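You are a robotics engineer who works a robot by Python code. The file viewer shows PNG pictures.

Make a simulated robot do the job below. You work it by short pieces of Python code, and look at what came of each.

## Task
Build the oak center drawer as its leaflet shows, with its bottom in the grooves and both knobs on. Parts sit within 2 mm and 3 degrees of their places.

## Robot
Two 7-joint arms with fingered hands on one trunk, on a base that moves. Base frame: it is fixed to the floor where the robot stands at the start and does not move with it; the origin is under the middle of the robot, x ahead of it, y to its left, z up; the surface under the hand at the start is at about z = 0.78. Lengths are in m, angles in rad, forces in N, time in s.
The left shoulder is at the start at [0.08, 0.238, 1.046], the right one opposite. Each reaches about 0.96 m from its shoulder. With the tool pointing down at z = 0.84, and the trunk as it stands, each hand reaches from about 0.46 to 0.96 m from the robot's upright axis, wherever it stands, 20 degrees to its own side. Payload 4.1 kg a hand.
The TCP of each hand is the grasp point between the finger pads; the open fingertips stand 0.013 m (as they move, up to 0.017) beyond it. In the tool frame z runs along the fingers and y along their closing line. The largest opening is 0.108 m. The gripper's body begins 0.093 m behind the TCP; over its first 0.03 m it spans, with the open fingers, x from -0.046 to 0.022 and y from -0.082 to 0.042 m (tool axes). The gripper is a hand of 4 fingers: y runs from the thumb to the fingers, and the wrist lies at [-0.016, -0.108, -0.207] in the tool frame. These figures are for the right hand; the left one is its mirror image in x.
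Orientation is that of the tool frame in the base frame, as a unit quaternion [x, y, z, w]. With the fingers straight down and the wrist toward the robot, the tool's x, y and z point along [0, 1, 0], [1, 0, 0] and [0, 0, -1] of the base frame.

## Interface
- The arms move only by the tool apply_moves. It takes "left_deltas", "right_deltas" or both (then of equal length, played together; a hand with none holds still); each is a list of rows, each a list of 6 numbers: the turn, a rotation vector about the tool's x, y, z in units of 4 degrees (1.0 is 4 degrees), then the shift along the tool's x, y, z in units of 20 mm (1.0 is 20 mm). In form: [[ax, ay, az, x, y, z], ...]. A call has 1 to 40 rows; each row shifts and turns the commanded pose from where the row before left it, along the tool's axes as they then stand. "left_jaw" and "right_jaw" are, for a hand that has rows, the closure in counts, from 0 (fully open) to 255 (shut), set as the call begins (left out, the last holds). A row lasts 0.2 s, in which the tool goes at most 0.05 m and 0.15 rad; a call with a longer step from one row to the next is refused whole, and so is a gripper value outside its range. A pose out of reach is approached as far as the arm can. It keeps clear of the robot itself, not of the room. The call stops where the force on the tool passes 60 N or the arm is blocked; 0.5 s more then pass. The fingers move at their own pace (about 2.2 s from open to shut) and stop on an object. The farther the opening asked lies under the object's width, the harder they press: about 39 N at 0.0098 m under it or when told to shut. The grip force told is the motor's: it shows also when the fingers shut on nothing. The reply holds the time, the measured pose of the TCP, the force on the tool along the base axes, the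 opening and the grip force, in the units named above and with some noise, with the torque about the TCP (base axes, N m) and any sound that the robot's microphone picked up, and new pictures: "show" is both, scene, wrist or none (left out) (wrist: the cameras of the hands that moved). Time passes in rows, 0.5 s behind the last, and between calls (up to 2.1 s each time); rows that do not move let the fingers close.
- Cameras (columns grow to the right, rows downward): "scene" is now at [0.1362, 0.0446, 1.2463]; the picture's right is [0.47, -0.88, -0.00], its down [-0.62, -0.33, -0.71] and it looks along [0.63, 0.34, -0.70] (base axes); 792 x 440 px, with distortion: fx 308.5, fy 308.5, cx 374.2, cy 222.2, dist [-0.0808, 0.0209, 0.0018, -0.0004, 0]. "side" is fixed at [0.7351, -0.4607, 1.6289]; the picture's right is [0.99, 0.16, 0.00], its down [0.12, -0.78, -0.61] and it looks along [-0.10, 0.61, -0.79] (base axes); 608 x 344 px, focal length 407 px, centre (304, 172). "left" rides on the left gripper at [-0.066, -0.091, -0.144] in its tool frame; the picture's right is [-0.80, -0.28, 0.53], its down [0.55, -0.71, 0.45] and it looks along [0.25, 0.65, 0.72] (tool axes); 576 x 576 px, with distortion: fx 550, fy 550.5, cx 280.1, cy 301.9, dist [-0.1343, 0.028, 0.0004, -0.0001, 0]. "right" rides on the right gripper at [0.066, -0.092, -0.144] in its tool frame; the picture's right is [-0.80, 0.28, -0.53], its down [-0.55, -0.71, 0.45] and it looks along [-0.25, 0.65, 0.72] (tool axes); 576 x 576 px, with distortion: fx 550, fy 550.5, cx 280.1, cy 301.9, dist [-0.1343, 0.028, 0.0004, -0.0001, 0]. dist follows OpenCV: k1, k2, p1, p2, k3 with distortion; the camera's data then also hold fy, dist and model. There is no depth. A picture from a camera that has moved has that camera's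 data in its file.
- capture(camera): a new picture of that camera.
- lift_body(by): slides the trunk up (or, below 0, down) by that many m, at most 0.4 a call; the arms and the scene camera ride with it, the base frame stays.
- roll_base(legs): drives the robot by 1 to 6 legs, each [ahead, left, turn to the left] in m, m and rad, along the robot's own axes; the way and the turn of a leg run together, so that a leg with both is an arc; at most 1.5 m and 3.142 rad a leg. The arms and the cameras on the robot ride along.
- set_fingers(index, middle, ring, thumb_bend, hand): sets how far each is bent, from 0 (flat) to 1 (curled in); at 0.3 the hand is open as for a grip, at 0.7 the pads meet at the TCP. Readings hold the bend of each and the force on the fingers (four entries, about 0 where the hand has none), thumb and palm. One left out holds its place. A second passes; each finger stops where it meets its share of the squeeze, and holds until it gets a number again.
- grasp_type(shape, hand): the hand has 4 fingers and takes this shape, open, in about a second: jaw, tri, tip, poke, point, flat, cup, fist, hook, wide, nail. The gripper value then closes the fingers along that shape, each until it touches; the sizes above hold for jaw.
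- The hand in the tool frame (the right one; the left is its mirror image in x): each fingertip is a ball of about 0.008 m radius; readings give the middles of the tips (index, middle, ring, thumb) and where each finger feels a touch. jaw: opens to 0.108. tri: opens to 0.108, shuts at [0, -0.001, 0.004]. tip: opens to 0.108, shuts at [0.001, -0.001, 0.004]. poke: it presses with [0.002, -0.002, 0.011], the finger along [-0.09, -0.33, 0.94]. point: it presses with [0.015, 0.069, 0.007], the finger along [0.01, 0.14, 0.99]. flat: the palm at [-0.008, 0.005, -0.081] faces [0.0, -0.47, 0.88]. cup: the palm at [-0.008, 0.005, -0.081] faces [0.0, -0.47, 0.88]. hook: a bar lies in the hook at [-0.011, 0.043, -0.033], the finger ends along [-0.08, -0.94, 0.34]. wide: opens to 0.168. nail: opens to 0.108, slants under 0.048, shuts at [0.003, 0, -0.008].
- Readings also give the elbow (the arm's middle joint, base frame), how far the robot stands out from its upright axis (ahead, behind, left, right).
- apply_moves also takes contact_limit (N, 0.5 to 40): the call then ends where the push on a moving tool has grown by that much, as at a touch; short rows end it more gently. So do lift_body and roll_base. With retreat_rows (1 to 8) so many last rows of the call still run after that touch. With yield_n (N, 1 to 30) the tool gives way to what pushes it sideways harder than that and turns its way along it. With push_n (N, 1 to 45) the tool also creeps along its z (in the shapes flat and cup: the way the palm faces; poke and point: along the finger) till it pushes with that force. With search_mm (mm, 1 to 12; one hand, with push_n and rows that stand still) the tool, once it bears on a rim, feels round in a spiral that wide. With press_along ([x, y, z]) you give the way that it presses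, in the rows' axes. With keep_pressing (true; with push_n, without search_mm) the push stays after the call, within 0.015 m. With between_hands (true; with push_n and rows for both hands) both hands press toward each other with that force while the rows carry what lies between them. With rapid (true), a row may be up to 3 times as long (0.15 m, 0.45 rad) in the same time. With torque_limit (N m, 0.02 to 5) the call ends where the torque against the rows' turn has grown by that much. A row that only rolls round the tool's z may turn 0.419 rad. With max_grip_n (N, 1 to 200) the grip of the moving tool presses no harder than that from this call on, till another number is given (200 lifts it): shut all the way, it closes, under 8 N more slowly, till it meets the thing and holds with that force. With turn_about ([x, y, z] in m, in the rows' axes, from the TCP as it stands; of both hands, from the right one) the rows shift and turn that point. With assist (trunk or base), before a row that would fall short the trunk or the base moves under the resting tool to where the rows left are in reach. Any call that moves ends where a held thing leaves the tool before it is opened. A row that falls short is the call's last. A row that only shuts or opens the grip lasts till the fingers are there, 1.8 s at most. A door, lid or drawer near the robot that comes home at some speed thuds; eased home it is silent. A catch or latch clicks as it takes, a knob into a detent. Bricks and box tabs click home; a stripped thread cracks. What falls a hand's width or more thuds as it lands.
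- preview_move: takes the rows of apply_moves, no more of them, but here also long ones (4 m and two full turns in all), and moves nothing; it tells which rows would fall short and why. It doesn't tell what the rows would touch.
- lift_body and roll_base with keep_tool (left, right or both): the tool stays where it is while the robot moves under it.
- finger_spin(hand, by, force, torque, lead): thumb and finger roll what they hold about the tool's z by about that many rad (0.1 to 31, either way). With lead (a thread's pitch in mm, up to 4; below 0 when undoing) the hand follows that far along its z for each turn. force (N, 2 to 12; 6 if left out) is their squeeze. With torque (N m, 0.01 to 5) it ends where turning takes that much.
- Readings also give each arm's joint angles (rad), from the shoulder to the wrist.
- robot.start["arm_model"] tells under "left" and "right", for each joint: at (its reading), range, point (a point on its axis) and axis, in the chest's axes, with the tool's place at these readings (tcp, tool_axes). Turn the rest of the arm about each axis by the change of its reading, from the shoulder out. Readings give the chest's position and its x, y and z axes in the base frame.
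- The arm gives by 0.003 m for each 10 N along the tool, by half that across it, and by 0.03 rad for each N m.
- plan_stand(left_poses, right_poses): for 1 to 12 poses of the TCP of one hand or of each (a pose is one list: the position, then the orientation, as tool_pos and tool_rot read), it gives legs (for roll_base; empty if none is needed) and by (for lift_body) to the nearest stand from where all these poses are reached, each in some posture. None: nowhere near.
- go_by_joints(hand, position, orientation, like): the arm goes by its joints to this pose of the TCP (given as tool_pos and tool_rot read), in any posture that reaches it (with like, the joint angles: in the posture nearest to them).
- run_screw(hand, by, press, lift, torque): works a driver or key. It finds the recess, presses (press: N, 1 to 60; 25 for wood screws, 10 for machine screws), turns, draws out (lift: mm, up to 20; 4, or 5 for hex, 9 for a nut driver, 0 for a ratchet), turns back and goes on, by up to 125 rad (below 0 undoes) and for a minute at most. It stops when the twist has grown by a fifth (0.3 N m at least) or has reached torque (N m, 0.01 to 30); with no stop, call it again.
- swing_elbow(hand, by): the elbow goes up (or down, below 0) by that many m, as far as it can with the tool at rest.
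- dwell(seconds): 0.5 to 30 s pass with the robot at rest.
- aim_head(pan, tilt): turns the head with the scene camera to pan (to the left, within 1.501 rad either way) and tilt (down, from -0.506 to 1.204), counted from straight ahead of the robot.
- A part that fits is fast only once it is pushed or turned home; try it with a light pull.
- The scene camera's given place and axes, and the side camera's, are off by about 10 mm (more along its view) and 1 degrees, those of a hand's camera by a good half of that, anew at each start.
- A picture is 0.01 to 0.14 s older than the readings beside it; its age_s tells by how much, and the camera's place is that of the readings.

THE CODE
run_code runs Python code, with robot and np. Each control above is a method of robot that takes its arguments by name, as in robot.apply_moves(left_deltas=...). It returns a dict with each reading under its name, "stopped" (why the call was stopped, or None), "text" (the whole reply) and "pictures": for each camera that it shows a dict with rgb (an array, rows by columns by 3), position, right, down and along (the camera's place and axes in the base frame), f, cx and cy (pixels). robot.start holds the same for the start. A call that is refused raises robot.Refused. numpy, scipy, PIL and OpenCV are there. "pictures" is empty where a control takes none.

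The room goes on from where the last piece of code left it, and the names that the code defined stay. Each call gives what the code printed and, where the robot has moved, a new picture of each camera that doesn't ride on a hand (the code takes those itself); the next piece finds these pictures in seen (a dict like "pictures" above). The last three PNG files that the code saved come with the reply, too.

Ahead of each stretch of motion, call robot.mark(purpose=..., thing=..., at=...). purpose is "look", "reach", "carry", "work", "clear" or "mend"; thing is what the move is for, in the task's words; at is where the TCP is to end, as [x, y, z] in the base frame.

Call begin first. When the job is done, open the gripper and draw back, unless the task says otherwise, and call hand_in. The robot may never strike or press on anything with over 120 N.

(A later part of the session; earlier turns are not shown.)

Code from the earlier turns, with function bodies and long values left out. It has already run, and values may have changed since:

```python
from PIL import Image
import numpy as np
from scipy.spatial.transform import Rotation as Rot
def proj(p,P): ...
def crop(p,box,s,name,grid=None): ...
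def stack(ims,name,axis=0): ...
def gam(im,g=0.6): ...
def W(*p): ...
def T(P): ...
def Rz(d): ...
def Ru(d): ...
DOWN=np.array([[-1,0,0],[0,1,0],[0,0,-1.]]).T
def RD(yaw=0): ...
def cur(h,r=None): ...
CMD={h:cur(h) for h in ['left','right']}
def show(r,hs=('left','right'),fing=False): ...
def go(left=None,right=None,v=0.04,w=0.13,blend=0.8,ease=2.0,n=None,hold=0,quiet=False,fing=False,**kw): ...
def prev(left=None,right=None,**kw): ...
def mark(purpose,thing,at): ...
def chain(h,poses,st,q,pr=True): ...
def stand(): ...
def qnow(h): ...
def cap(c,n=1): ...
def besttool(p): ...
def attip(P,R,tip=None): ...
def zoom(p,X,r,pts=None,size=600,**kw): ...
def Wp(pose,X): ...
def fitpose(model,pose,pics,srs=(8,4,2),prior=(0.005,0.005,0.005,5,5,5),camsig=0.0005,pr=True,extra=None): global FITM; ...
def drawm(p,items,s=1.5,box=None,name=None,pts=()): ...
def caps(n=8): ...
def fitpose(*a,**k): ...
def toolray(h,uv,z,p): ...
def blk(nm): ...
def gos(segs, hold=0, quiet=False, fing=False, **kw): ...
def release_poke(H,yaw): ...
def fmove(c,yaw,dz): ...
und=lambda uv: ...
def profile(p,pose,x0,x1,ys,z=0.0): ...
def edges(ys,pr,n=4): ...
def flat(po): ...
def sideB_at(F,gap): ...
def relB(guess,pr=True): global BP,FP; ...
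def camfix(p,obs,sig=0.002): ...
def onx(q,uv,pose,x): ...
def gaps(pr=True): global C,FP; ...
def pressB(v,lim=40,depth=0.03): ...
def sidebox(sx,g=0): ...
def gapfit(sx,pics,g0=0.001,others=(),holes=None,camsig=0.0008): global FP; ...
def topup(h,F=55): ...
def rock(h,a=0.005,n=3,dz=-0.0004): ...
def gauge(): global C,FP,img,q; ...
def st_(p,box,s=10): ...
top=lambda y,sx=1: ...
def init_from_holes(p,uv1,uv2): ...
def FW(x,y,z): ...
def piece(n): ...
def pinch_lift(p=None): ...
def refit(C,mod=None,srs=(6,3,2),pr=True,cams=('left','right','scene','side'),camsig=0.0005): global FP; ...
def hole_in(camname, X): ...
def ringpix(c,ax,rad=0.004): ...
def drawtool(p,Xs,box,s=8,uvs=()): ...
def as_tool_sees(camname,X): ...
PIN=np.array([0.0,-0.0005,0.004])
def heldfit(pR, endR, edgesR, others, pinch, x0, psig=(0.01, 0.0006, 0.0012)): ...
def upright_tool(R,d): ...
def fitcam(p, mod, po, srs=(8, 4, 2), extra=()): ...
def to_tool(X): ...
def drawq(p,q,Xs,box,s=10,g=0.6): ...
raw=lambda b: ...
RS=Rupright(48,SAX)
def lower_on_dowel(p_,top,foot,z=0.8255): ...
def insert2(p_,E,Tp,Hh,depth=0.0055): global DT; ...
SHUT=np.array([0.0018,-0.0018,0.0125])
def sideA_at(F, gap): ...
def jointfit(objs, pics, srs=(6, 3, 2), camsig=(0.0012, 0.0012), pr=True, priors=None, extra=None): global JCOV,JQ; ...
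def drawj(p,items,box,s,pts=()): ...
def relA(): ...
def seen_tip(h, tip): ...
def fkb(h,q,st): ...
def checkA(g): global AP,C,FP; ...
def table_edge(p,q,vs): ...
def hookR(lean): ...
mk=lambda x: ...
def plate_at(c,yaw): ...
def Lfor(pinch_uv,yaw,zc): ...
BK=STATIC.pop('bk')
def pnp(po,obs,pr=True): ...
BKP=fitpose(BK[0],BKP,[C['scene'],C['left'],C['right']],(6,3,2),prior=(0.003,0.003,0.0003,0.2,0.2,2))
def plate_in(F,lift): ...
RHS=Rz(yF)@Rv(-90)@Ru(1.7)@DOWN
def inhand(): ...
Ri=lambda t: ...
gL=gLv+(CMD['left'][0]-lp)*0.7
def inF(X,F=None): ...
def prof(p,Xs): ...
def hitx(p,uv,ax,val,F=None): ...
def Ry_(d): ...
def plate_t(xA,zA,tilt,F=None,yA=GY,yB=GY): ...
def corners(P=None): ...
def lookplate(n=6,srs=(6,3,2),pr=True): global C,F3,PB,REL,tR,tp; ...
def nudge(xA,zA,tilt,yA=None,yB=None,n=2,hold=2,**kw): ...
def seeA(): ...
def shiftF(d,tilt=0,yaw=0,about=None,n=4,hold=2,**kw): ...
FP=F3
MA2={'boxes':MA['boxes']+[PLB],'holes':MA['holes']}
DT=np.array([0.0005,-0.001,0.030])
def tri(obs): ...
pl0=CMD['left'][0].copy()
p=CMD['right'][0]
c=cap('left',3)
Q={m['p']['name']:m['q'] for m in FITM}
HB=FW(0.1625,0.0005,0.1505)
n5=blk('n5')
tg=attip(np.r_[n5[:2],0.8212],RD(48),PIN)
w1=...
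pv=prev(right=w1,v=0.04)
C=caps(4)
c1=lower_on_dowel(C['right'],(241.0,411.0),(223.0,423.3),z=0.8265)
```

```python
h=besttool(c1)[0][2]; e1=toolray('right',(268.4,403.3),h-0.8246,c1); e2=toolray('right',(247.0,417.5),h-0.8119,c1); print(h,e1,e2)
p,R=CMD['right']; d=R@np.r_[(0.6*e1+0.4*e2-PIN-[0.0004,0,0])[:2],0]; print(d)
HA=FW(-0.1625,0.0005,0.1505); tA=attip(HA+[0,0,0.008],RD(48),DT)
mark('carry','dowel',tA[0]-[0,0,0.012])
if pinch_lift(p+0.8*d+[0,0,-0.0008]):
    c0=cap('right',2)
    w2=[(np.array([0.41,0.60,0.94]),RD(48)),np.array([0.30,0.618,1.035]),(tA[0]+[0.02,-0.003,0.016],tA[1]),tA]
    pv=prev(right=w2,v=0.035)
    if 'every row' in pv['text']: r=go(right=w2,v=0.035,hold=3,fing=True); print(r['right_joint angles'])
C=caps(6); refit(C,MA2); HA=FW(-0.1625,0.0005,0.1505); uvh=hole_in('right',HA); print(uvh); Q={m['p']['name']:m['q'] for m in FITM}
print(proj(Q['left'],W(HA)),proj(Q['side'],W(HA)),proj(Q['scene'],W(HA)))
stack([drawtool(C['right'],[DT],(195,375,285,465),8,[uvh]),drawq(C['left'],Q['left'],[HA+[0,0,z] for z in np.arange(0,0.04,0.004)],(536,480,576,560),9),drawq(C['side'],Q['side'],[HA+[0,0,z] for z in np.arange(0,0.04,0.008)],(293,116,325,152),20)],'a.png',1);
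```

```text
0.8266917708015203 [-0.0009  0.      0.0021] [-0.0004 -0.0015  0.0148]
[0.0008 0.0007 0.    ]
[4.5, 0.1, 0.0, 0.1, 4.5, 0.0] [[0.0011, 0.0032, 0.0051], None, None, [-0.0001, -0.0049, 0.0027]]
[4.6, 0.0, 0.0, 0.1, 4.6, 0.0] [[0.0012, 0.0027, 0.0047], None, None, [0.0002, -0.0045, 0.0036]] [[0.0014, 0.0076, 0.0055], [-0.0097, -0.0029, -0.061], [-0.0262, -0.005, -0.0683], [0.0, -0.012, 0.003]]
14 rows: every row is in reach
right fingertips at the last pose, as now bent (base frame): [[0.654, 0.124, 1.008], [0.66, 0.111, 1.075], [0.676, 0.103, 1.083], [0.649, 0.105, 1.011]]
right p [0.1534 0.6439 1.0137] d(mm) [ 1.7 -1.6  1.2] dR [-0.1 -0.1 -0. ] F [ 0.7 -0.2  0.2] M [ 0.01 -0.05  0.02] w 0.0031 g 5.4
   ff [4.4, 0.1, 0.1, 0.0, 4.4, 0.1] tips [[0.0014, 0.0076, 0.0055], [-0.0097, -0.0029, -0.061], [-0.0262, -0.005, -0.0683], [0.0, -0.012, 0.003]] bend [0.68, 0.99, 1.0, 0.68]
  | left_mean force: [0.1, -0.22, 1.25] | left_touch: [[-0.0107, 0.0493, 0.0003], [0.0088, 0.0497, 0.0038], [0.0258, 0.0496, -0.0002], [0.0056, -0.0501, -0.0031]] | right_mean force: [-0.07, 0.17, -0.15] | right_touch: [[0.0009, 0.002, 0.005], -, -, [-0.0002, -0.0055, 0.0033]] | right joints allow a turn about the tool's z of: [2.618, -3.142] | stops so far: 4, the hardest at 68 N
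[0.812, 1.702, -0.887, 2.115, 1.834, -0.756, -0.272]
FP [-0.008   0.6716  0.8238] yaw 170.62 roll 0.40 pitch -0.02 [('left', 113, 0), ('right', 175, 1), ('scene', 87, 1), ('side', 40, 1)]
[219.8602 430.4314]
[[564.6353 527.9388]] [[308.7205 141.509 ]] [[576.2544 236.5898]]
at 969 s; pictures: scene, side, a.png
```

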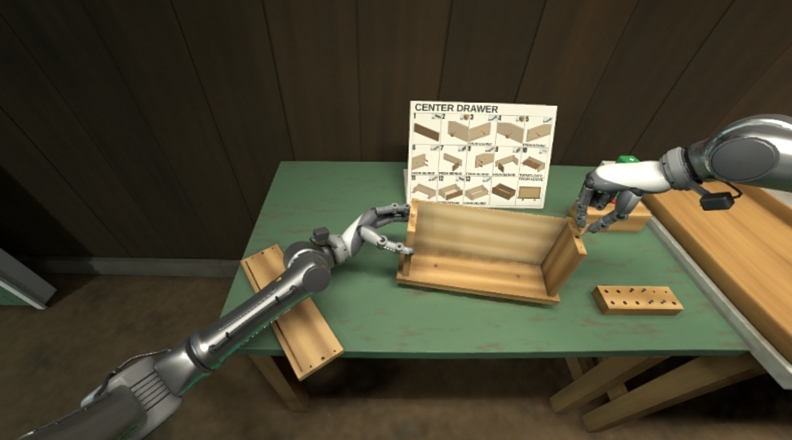

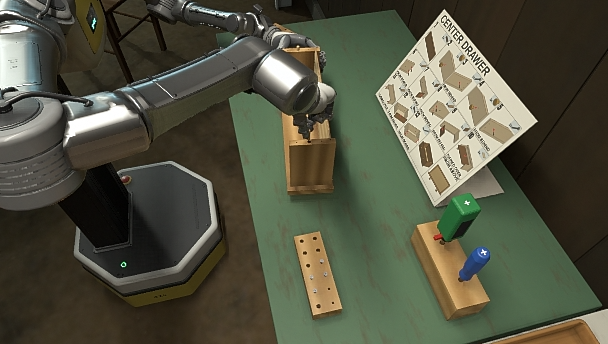

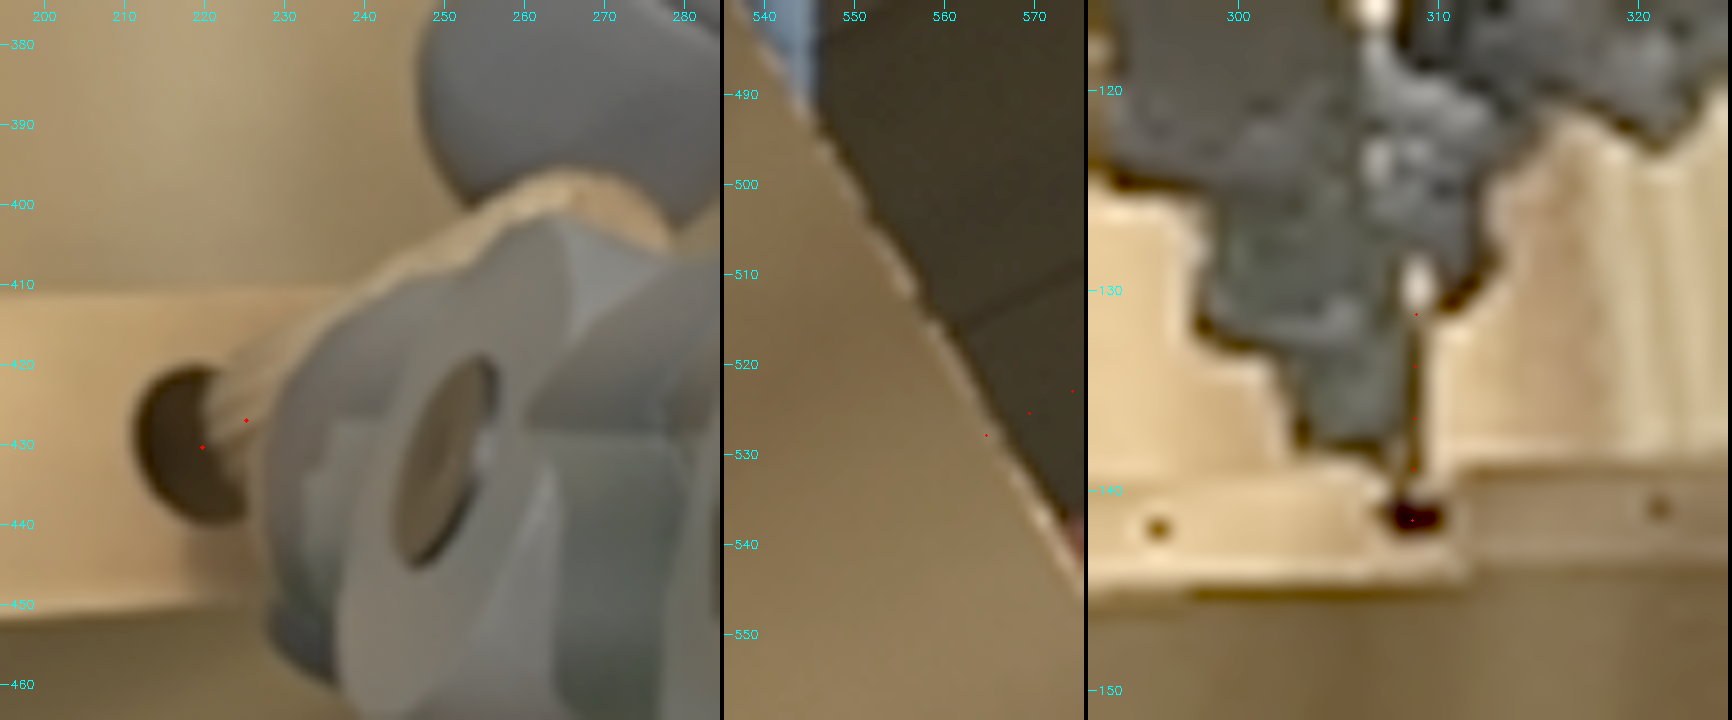

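```python
E=toolray('right',(227.8,427.3),0.0298,C['right']); Tp=toolray('right',(268.5,404),0.0002,C['right']); print(E,Tp)
Hh=as_tool_sees('right',HA); tp,tR=besttool(C['right']); Ew=tp+tR@E; print(Hh-Ew, tR@(E-Tp))
h=Ew[2]-Hh[2]; res=CMD['right'][0]-cur('right')[0]
p=CMD['right'][0]+np.r_[(Hh-Ew)[:2]-0.25*res[:2],0]; z0=cur('right')[0][2]
mark('work','dowel',p-[0,0,0.026])
r=go(right=[p+[0,0,-(h-0.004)],p+[0,0,-h-0.0055]],v=0.002,ease=0,blend=0.2,contact_limit=4,fing=True); print('down',z0-cur('right')[0][2],h)
C=caps(4); refit(C,MA2); HA=FW(-0.1625,0.0005,0.1505); Q={m['p']['name']:m['q'] for m in FITM}
stack([drawq(C['right'],Q['right'],ringpix(HA,[0,0,1])+ringpix(HA+[0,0,0.027],[0,0,1],0.003),(205,380,290,450),10),drawq(C['left'],Q['left'],[HA+[0,0,z] for z in np.arange(0,0.04,0.004)],(536,500,576,550),14)],'a.png',1);
```

```text
[-0.0004 -0.0007  0.0298] [-0.0002 -0.0013  0.0002]
[-0.001   0.002  -0.0097] [-0.0004  0.0006 -0.0296]
right p [0.1506 0.6468 0.9988] d(mm) [-0.4 -0.3  1.5] dR [ 0.1 -0.1 -0. ] F [0.1 0.6 2.4] M [ 0.02 -0.01  0.02] w 0.0041 g 3.2
   ff [3.3, 0.0, 0.0, 0.0, 3.1, 0.0] tips [[0.0026, 0.0084, 0.0049], [-0.0086, -0.0037, -0.06], [-0.0268, -0.0065, -0.0683], [0.0, -0.012, 0.003]] bend [0.68, 0.99, 1.0, 0.67]
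  | left_touch: [[-0.0107, 0.05, 0.0003], [0.0103, 0.0496, 0.004], [0.0265, 0.0495, -0.0001], [0.0053, -0.0511, -0.0033]] | right_touch: [[0.0007, 0.0034, 0.0053], -, -, [-0.0006, -0.0053, 0.0031]] | right joints allow a turn about the tool's z of: [2.618, -3.142] | stops so far: 4, the hardest at 68 N
down 0.014900000000000024 0.00969409882516703
FP [-0.008   0.6716  0.8236] yaw 170.62 roll 0.36 pitch 0.00 [('left', 109, 0), ('right', 174, 0), ('scene', 84, 0), ('side', 42, 1)]
at 971 s; pictures: scene, side, a.png
```

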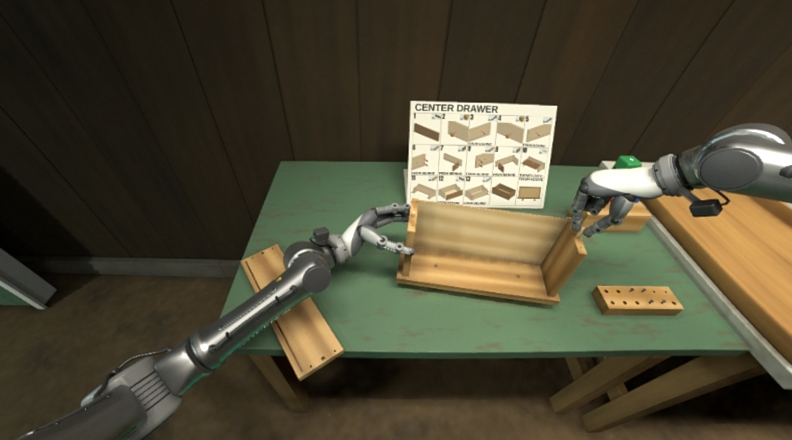

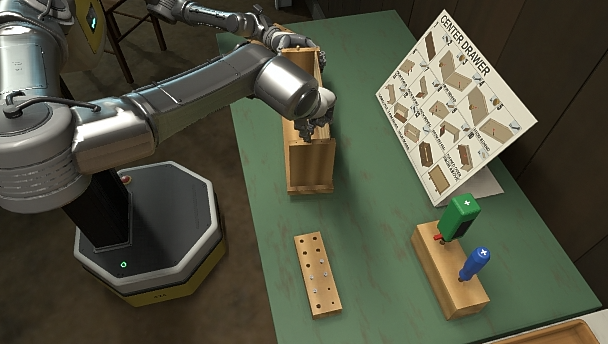

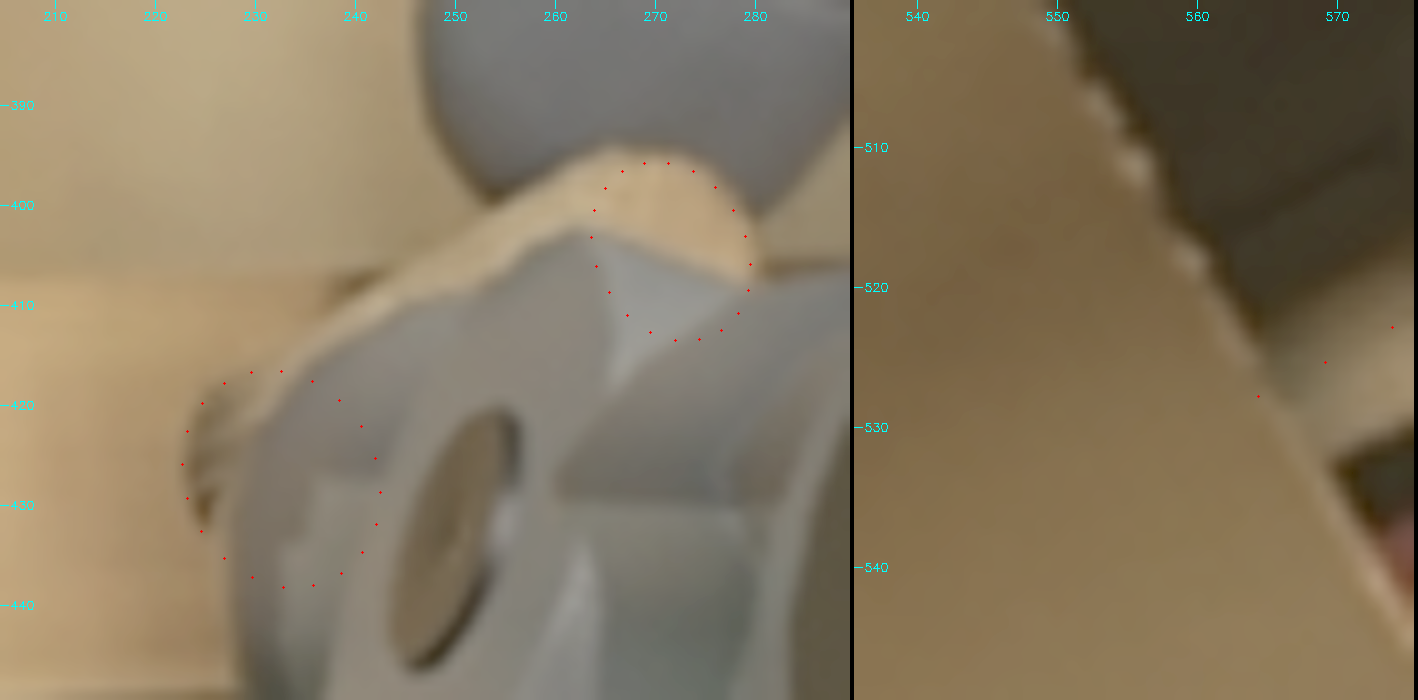

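```python
p,R=CMD['right']; p=p+[0,0,0.0015]; Hh=as_tool_sees('right',HA)
tg=attip(Hh+[0,0,0.027+0.004],RS,SHUT)
gos([dict(right=[p],n=2,ease=0),dict(right=[p+[0,0,0.014],(tg[0]+[0,0,0.007],RS)],n=5,ease=1)],right_jaw=205,quiet=True)
r=gos([dict(right=[CMD['right'][0]],n=3,ease=0),dict(right=[tg],n=4,ease=1)],hold=3,right_jaw=255,max_grip_n=25,fing=True)
C=caps(4); refit(C,MA2); Q={m['p']['name']:m['q'] for m in FITM}; HA=FW(-0.1625,0.0005,0.1505)
Ht=as_tool_sees('right',HA); tp,tR=besttool(C['right']); axt=tR.T@(Ht+[0,0,0.031]-tp); print(Ht,'dowel axis at tip height, in tool',axt,SHUT)
stack([drawq(C['right'],Q['right'],ringpix(HA,[0,0,1])+ringpix(HA+[0,0,0.0255],[0,0,1]),(180,390,270,470),9)],'a.png',1);
```

```text
right p [0.1533 0.6452 1.0193] d(mm) [-0.4 -1.4  1.5] dR [ 0.  -0.6 -0.1] F [ 0.2 -0.4  0.5] M [-0.01 -0.01 -0.03] w 0.0 g 25.3
   ff [0.0, 0.0, 0.0, 0.0, 0.0, 0.1] tips [[0.0023, 0.0048, 0.0037], [-0.0095, -0.0026, -0.0627], [-0.027, -0.004, -0.071], [0.0022, -0.0036, 0.0027]] bend [0.7, 1.0, 1.0, 0.7]
  | left_mean force: [0.19, -0.34, 1.58] | left_touch: [[-0.0092, 0.0502, 0.0003], [0.0096, 0.0495, 0.0032], [0.025, 0.0504, -0.0001], [0.0064, -0.0502, -0.0027]] | right_mean force: [-0.14, 0.17, -0.18] | right joints allow a turn about the tool's z of: [0.175, -3.142] | stops so far: 4, the hardest at 68 N
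FP [-0.0079  0.6717  0.8238] yaw 170.87 roll 0.58 pitch -0.00 [('left', 115, 0), ('right', 180, 0), ('scene', 84, 0), ('side', 39, 1)]
[0.1527 0.6472 0.9746] dowel axis at tip height, in tool [-0.0003 -0.0003  0.0136] [ 0.0018 -0.0018  0.0125]
at 980 s; pictures: scene, side, a.png
```

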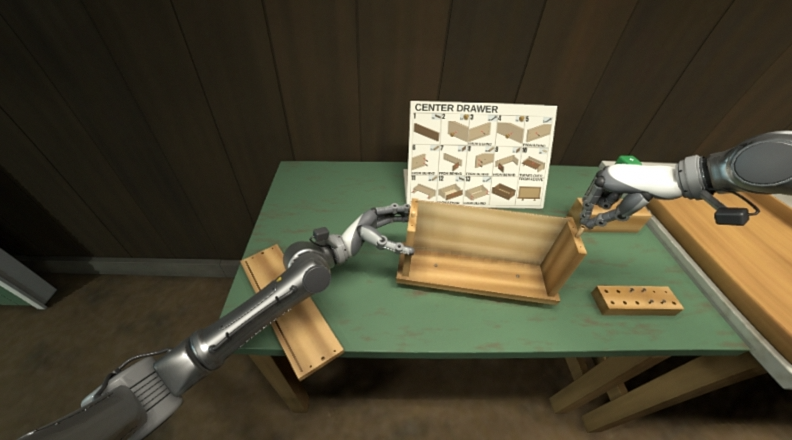

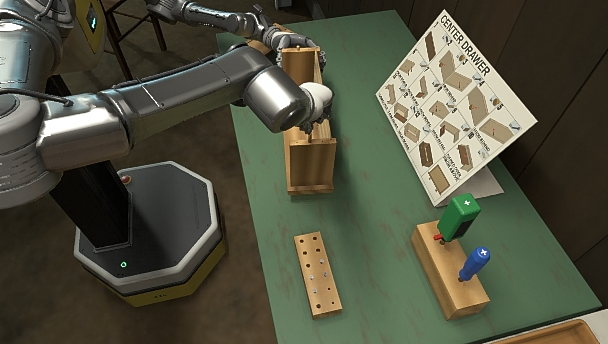

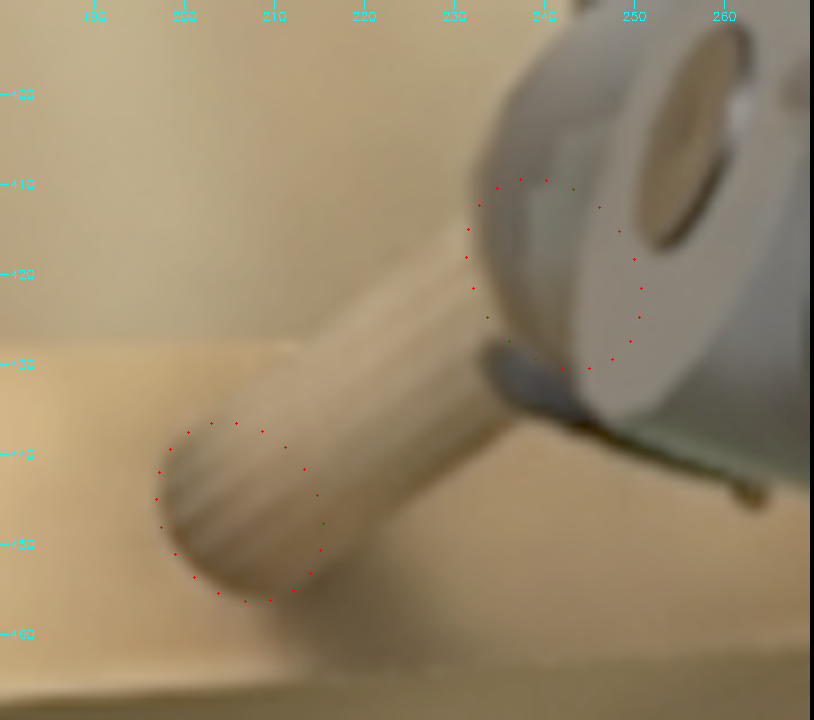

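```python
p=CMD['right'][0]+np.r_[(RS@[-0.0019,-0.0002,0])[:2],0]+[0,-0.0004,0]; pl0=CMD['left'][0].copy()
mark('work','dowel',np.r_[p[:2],0.992])
r=gos([dict(right=[p+[0,0,-0.003]],n=2,ease=0),dict(left=[pl0+[-0.001,0,-0.002]],right=[np.r_[p[:2],0.9715]],v=0.0025,ease=0)],fing=True)
C=caps(3); refit(C,MA2); Q={m['p']['name']:m['q'] for m in FITM}; HA=FW(-0.1625,0.0005,0.1505)
pt,Rt=cur('right'); print([(pt+Rt@t)-HA for t in (r.get('right_touch') or []) if t])
stack([drawq(C['right'],Q['right'],ringpix(HA,[0,0,1])+ringpix(HA+[0,0,0.011],[0,0,1]),(190,370,280,450),9),drawq(C['left'],Q['left'],[HA+[0,0,z] for z in np.arange(0,0.02,0.003)],(536,500,576,550),14)],'a.png',1);
```

```text
left p [-0.1712  0.703   0.9286] d(mm) [ 0.3 -2.8  3. ] dR [-0.7  0.2  0.5] F [ 3.9 -1.3  1.5] M [-0.09 -0.06  0.13] w 0.0951 g 26.2
   ff [13.5, 8.5, 3.6, 0.1, 25.8, 0.0] tips [[-0.0104, 0.054, 0.0038], [0.0087, 0.0553, 0.0039], [0.0259, 0.0559, 0.0014], [0.0063, -0.0554, 0.003]] bend [0.35, 0.35, 0.35, 0.36]
right p [0.1543 0.6473 0.9918] d(mm) [-0.9 -0.2 20.3] dR [ 1.2 -0.2 -0.2] F [-0.  -0.1 42.2] M [-0.01  0.17 -0.01] w 0.0 g 5.1
   ff [46.9, 0.0, 0.0, 0.0, 0.1, 0.0] tips [[0.0015, 0.0026, 0.0024], [-0.0098, -0.0042, -0.0545], [-0.0275, -0.0066, -0.0641], [0.0003, -0.0077, 0.0037]] bend [0.71, 0.96, 0.97, 0.7]
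  | left_touch: [[-0.0095, 0.0502, 0.0014], [0.0093, 0.0501, 0.0043], [0.0264, 0.0497, 0.0009], [0.0057, -0.0491, -0.0014]] | right_touch: [[0.0018, 0.0026, 0.0079], -, -, -] | left joints allow a turn about the tool's z of: [0.0, -3.142] | right joints allow a turn about the tool's z of: [0.0, -3.142] | stops so far: 4, the hardest at 68 N
FP [-0.0084  0.6706  0.8239] yaw 171.37 roll 0.41 pitch 0.07 [('left', 109, 0), ('right', 158, 0), ('scene', 77, 0), ('side', 39, 0)]
[array([-0.0022,  0.0019,  0.0102])]
at 984 s; pictures: scene, side, a.png
```

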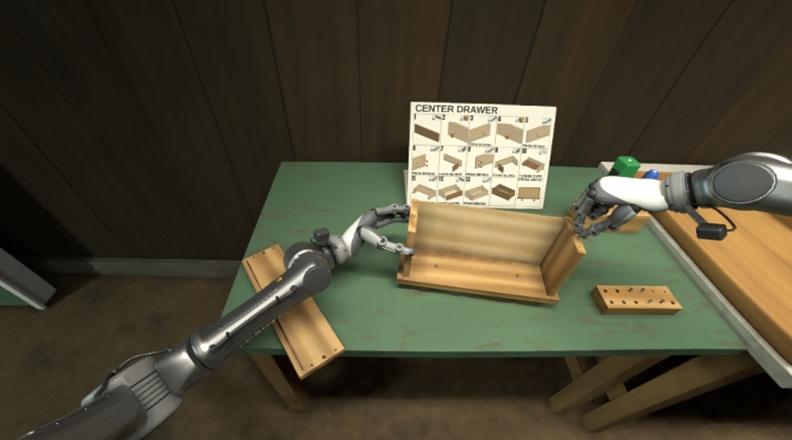

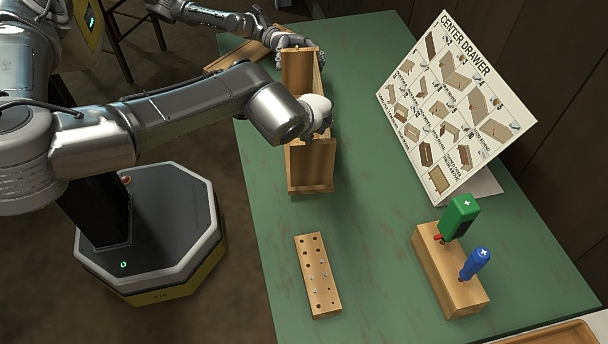

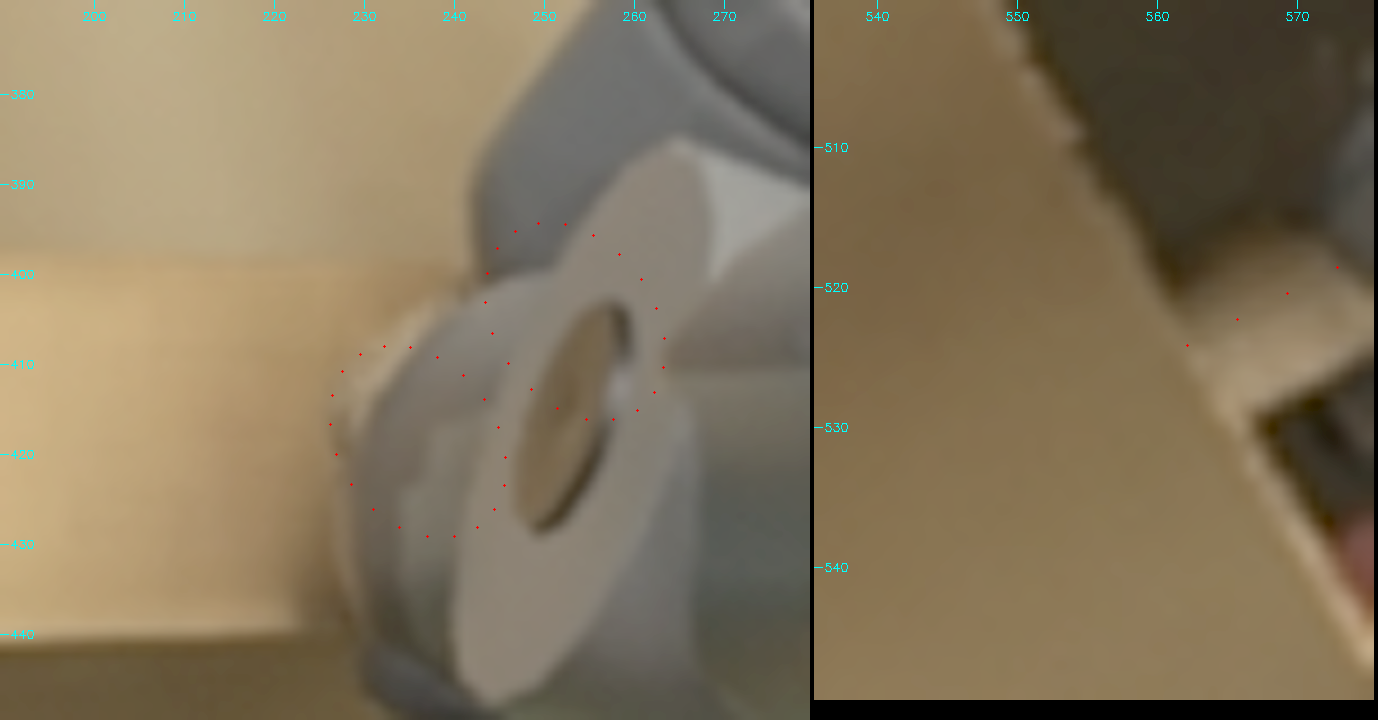

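```python
p=CMD['right'][0]
mark('clear','dowel',p+[0,0,0.065])
r=go(left=[pl0],right=[p+[0,0,0.028],p+[0.0,0,0.065]],n=6,ease=1.5,quiet=True); show(r,['left'])
C=caps(6); refit(C,MA2); Q={m['p']['name']:m['q'] for m in FITM}; HA=FW(-0.1625,0.0005,0.1505)
stack([drawq(C['right'],Q['right'],ringpix(HA,[0,0,1])+ringpix(HA+[0,0,0.011],[0,0,1],0.003),(150,410,240,490),9),drawq(C['left'],Q['left'],[HA+[0,0,z] for z in np.arange(0,0.02,0.003)],(536,500,576,550),14)],'a.png',1)
BKP=fitpose(BK[0],BKP,[C['scene'],C['side']],(4,2),prior=(0.003,0.003,0.0003,0.2,0.2,1)); print(BKP)
Image.fromarray(drawm(C['scene'],[(BK[0],BKP)],s=2.2)).save('b.png')
```

```text
left p [-0.1702  0.7044  0.9273] d(mm) [ 0.2 -1.3 -0.3] dR [-0.5  0.4  0.2] F [-0.1 -0.1  0.5] M [-0.1 -0.   0. ] w 0.0949 g 26.1
  | left_touch: [[-0.0099, 0.05, 0.0001], [0.0086, 0.0493, 0.0039], [0.0266, 0.0495, 0.0014], [0.0055, -0.0504, -0.0032]] | left joints allow a turn about the tool's z of: [0.0, -3.142] | right joints allow a turn about the tool's z of: [0.175, -3.142] | stops so far: 4, the hardest at 68 N
FP [-0.0087  0.6713  0.8242] yaw 170.89 roll 0.60 pitch 0.06 [('left', 75, 0), ('right', 190, 0), ('scene', 83, 0), ('side', 39, 1)]
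fit [-0.4458  0.6042  0.7951] rot [  0.06   0.09 -54.2 ] sd [0.51 0.53 0.3 ] [0.18 0.19 0.21]
    scene 16 edge mad 0.11 holes [[0.1, 0.1], [-0.0, -0.1]] cam [ 0.  0. -0.]
    side 1 edge mad 0.09 holes  cam [ 0. -0. -0.]
(array([-0.4458,  0.6042,  0.7951]), array([[ 0.585 ,  0.811 ,  0.0008],
       [-0.811 ,  0.585 , -0.0016],
       [-0.0018,  0.0003,  1.    ]]))
at 992 s; pictures: scene, side, a.png, b.png
```

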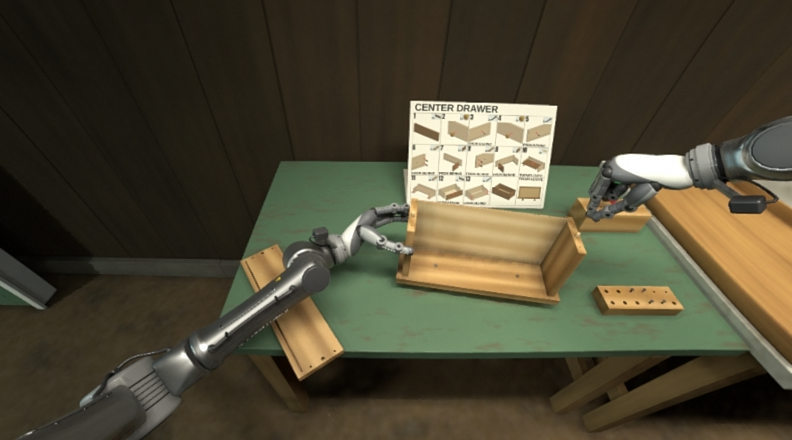

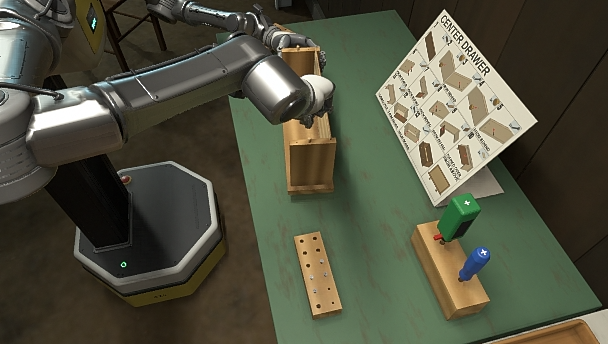

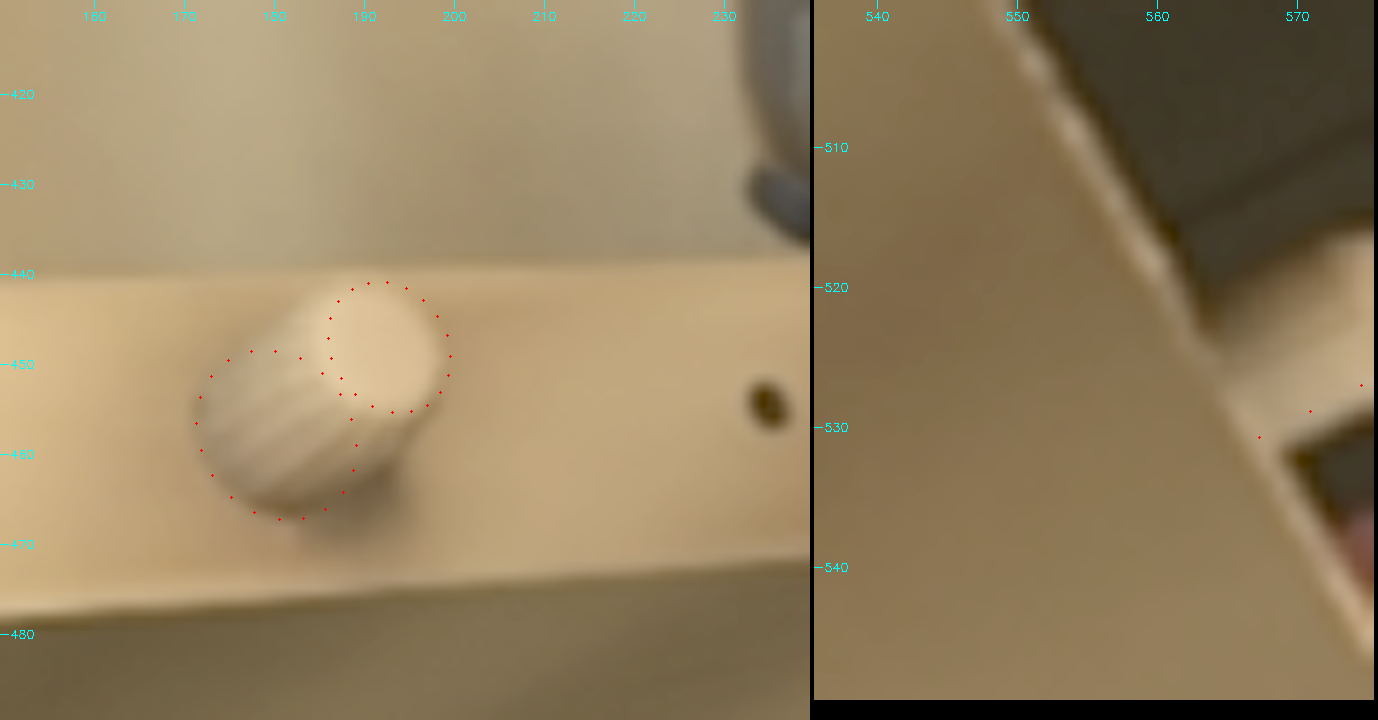

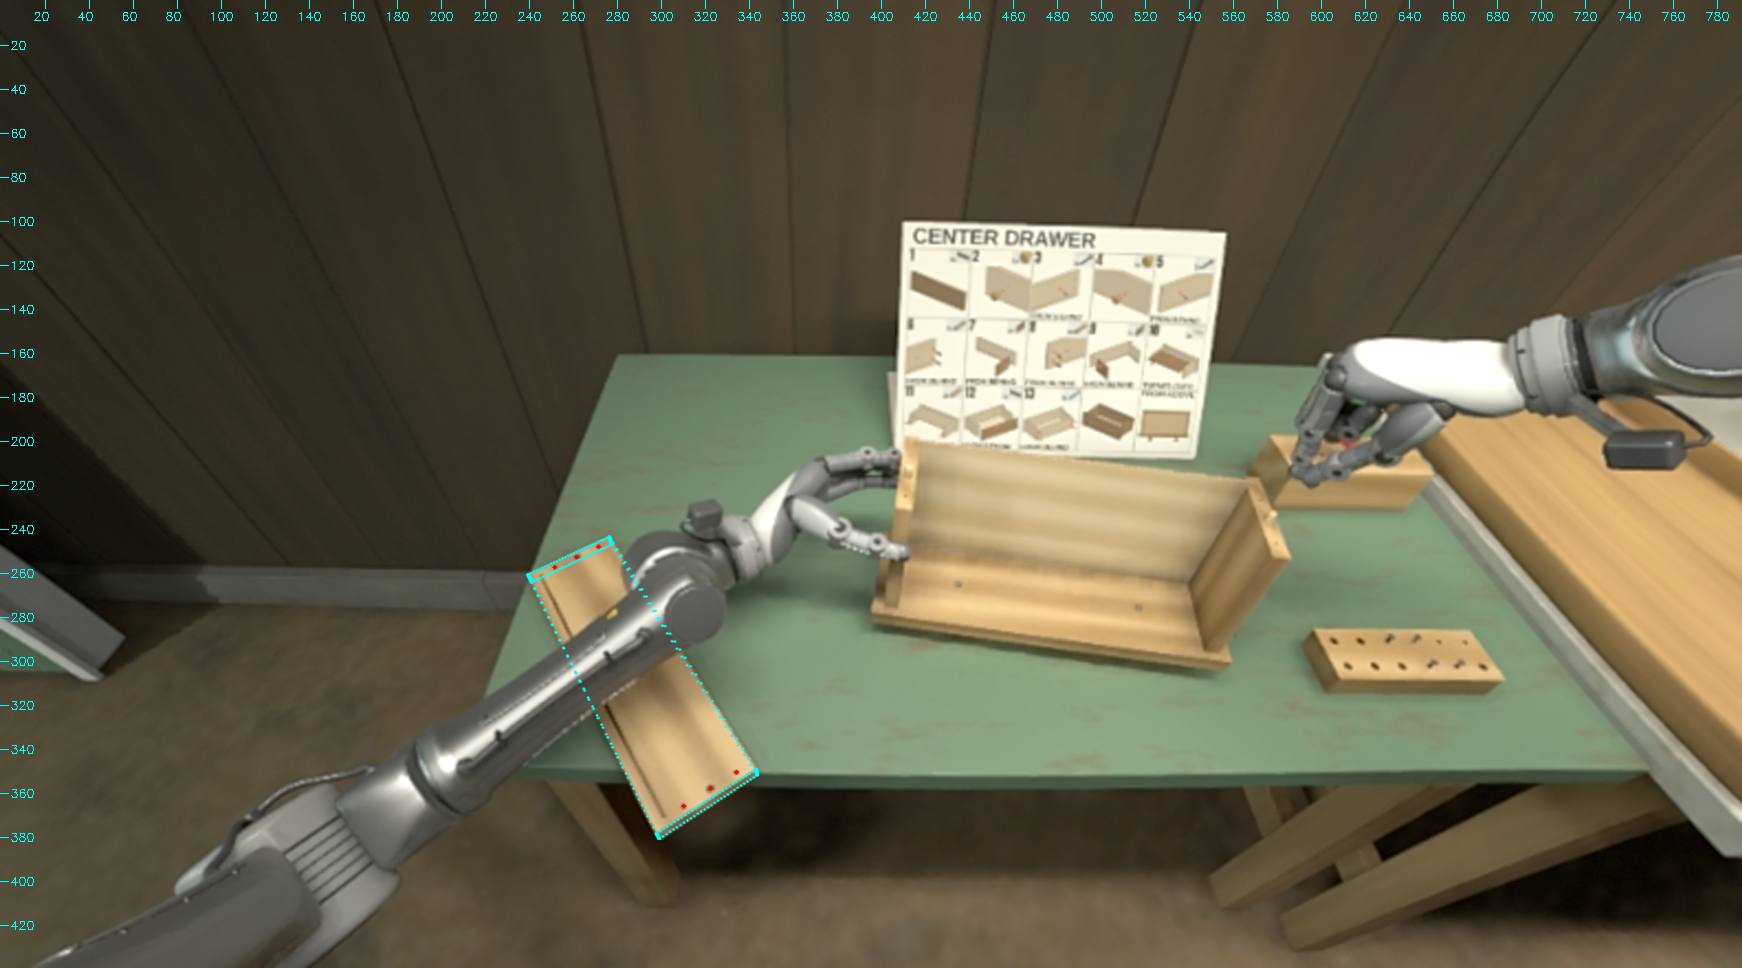

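```python
print([ (j['range']) for j in robot.start['arm_model']['right']['joints']] if 'joints' in robot.start['arm_model']['right'] else robot.start['arm_model']['right'])
print(stand())
yB=np.degrees(np.arctan2(BKP[1][1,0],BKP[1][0,0])); print(yB)
gBk=T(Wp(BKP,(-0.027,0,0))); gBk[2]=0.7938; RBk=Rz(yB)@Ru(1.7)@DOWN
def hand_over(c,yaw,pit,roll):
    RL=Rz(yaw)@Ru(pit)@Rz(roll)@DOWN; RR=RL@Rot.from_euler('x',180,degrees=True).as_matrix()
    c=np.array(c,float); return (c+RL@[0.027,0,-0.003],RL),(c+RR@[-0.004,0,-0.003],RR)
yF=np.degrees(np.arctan2(FP[1][1,0],FP[1][0,0]))-180
RBf=Rz(yF)@DOWN; gBf=FW(0,-0.0065,0.1505+0.0075+0.02)
for c,yaw,pit,roll in [((-0.30,0.62,1.13),-90,90,0),((-0.30,0.62,1.13),-90,110,0),((-0.30,0.62,1.13),-90,100,30),((-0.30,0.62,1.13),-75,110,0)]:
    hL,hR=hand_over(c,yaw,pit,roll); print('==',c,yaw,pit,roll,hL[1][:,1].round(2),hL[1][:,2].round(2))
    chain('left',[('now',)+CMD['left'],('out',gL-0.07*RHS[:,2],RHS),('over',gBk+[0,0,0.08],RBk),('pick',gBk,RBk),('ho',)+hL,('back',gL-0.10*RHS[:,2],RHS)],stand(),qnow('left'))
    chain('right',[('now',)+CMD['right'],('pre',hR[0]-0.08*hR[1][:,2],hR[1]),('ho',)+hR,('fin',gBf,RBf)],stand(),qnow('right'))
```

```text
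{'at': [1.494, 1.0465, -0.73845, 1.74376, -1.88042, 1.73451, -2.22337], 'range': [[-1.15192, 2.96706], [-0.40143, 2.56563], [-2.56563, 2.56563], [0.03491, 2.51327], [-2.86234, 2.86234], [-2.00713, 2.00713], [-3.00197, 3.00197]], 'point': [[0.0663, -0.1666, 0.0004], [0.0879, -0.2343, 0.0196], [0.1719, -0.3107, 0.0367], [0.384, -0.4677, 0.0932], [0.4493, -0.4019, 0.1529], [0.4928, -0.1864, 0.2324], [0.5262, -0.1864, 0.1886]], 'axis': [[-0.0011, -0.9556, 0.2947], [-0.0733, -0.2938, -0.9531], [0.7313, -0.6656, 0.1489], [-0.4521, -0.3096, 0.8365], [0.3772, 0.7835, 0.4938], [-0.6321, 0.6075, -0.4811], [0.6064, 0.0013, -0.7952]], 'slides': [False, False, False, False, False, False, False], 'tcp': [0.6022, -0.1699, 0.0261], 'tool_axes': [[-0.0006, 1.0, 0.0012], [1.0, 0.0006, 0.0057], [0.0057, 0.0012, -1.0]]}
(np.float64(-0.24528287503692067), np.float64(0.10050023359113332), np.float64(23.098523423230358), 1.2178)
-54.19848881679204
== (-0.3, 0.62, 1.13) -90 90 0 [0. 0. 1.] [ 1.  0. -0.]
  now          [ 0.74  0.08 -0.91  1.4   1.82 -0.38  0.42] err 0.0000 0.0000 elbow [-0.58  0.34  0.94]
  out          [ 0.65  0.09 -0.69  1.39  1.76 -0.62  0.38] err 0.0000 0.0000 elbow [-0.58  0.32  0.93]
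  over         [ 0.88  0.65 -1.02  1.94  1.13 -1.04 -0.04] err 0.0000 0.0000 elbow [-0.77  0.3   1.05]
  pick         [ 0.81  0.6  -1.11  1.82  1.07 -0.91 -0.12] err 0.0000 0.0000 elbow [-0.75  0.29  1.02]
  ho           [ 0.67 -0.06 -0.16  1.46  2.27 -1.27 -1.15] err 0.0000 0.0000 elbow [-0.54  0.33  0.93]
  back         [ 0.65  0.11 -0.64  1.38  1.79 -0.69  0.35] err 0.0000 0.0000 elbow [-0.59  0.31  0.93]
  now          [ 1.17  2.37 -1.6   2.12  2.6  -0.55 -1.04] err 0.0001 0.0001 elbow [0.29 0.27 1.39]
  pre          [-0.23  2.01  0.21  2.45  2.51 -0.4   2.33] err 0.0001 0.0003 elbow [0.25 0.43 1.38]
  ho           [-0.78  2.28  0.75  2.42  2.48 -0.15  2.47] err 0.0001 0.0002 elbow [0.17 0.49 1.43]
  fin          [-1.02  1.91  0.6   2.46  0.7  -1.13  1.84] err 0.0272 0.0272 elbow [0.27 0.42 1.34]
== (-0.3, 0.62, 1.13) -90 110 0 [-0.34 -0.    0.94] [0.94 0.   0.34]
  now          [ 0.74  0.08 -0.91  1.4   1.82 -0.38  0.42] err 0.0000 0.0000 elbow [-0.58  0.34  0.94]
  out          [ 0.65  0.09 -0.69  1.39  1.76 -0.62  0.38] err 0.0000 0.0000 elbow [-0.58  0.32  0.93]
  over         [ 0.88  0.65 -1.02  1.94  1.13 -1.04 -0.04] err 0.0000 0.0000 elbow [-0.77  0.3   1.05]
  pick         [ 0.81  0.6  -1.11  1.82  1.07 -0.91 -0.12] err 0.0000 0.0000 elbow [-0.75  0.29  1.02]
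  ho           [ 0.6  -0.23 -0.04  1.29  2.43 -1.38 -1.31] err 0.0000 0.0000 elbow [-0.48  0.32  0.92]
  back         [ 0.66  0.13 -0.67  1.38  1.83 -0.66  0.34] err 0.0000 0.0000 elbow [-0.6   0.32  0.93]
  now          [ 1.17  2.37 -1.6   2.12  2.6  -0.55 -1.04] err 0.0001 0.0001 elbow [0.29 0.27 1.39]
  pre          [-0.16  2.28  0.33  2.41  2.47 -0.62  2.61] err 0.0001 0.0002 elbow [0.19 0.42 1.47]
  ho           [-0.51  2.49  0.62  2.39  2.38 -0.39  2.78] err 0.0000 0.0003 elbow [0.11 0.47 1.5 ]
  fin          [-1.02  1.91  0.6   2.46  0.7  -1.13  1.84] err 0.0272 0.0275 elbow [0.27 0.42 1.34]
== (-0.3, 0.62, 1.13) -90 100 30 [-0.15  0.5   0.85] [0.98 0.   0.17]
  now          [ 0.74  0.08 -0.91  1.4   1.82 -0.38  0.42] err 0.0000 0.0000 elbow [-0.58  0.34  0.94]
  out          [ 0.65  0.09 -0.69  1.39  1.76 -0.62  0.38] err 0.0000 0.0000 elbow [-0.58  0.32  0.93]
  over         [ 0.88  0.65 -1.02  1.94  1.13 -1.04 -0.04] err 0.0000 0.0000 elbow [-0.77  0.3   1.05]
  pick         [ 0.81  0.6  -1.11  1.82  1.07 -0.91 -0.12] err 0.0000 0.0000 elbow [-0.75  0.29  1.02]
  ho           [ 0.47 -0.07 -0.24  1.65  2.19 -0.92 -0.68] err 0.0000 0.0000 elbow [-0.53  0.27  0.89]
  back         [ 0.64  0.11 -0.63  1.38  1.78 -0.69  0.35] err 0.0000 0.0000 elbow [-0.59  0.31  0.93]
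  now          [ 1.17  2.37 -1.6   2.12  2.6  -0.55 -1.04] err 0.0001 0.0001 elbow [0.29 0.27 1.39]
  pre          [ 1.19  1.8  -1.02  2.32  2.58 -0.93  2.83] err 0.0003 0.0003 elbow [0.25 0.47 1.34]
  ho           [ 2.01  1.55 -1.94  2.31  2.63 -0.64  2.79] err 0.0002 0.0003 elbow [0.18 0.53 1.4 ]
  fin          [ 0.02  0.98  0.09  2.46  0.61 -1.93  1.15] err 0.0429 0.0429 elbow [0.23 0.42 1.01]
== (-0.3, 0.62, 1.13) -75 110 0 [-0.33 -0.09  0.94] [0.91 0.24 0.34]
  now          [ 0.74  0.08 -0.91  1.4   1.82 -0.38  0.42] err 0.0000 0.0000 elbow [-0.58  0.34  0.94]
  out          [ 0.65  0.09 -0.69  1.39  1.76 -0.62  0.38] err 0.0000 0.0000 elbow [-0.58  0.32  0.93]
  over         [ 0.88  0.65 -1.02  1.94  1.13 -1.04 -0.04] err 0.0000 0.0000 elbow [-0.77  0.3   1.05]
  pick         [ 0.81  0.6  -1.11  1.82  1.07 -0.91 -0.12] err 0.0000 0.0000 elbow [-0.75  0.29  1.02]
  ho           [ 0.46 -0.22 -0.09  1.5   2.38 -1.18 -1.44] err 0.0000 0.0000 elbow [-0.47  0.28  0.89]
  back         [ 0.68  0.15 -0.69  1.38  1.87 -0.64  0.33] err 0.0000 0.0000 elbow [-0.6   0.32  0.94]
  now          [ 1.17  2.37 -1.6   2.12  2.6  -0.55 -1.04] err 0.0001 0.0001 elbow [0.29 0.27 1.39]
  pre          [ 0.89  1.64 -0.52  2.32  2.17 -1.19  2.65] err 0.0001 0.0001 elbow [0.24 0.51 1.29]
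  ho           [ 1.68  1.56 -1.49  2.4   2.06 -0.85  2.77] err 0.0002 0.0002 elbow [0.18 0.54 1.36]
  fin          [ 0.02  0.98  0.09  2.46  0.61 -1.94  1.14] err 0.0429 0.0464 elbow [0.23 0.42 1.01]
at 992 s; pictures: none, as the robot has not moved
```

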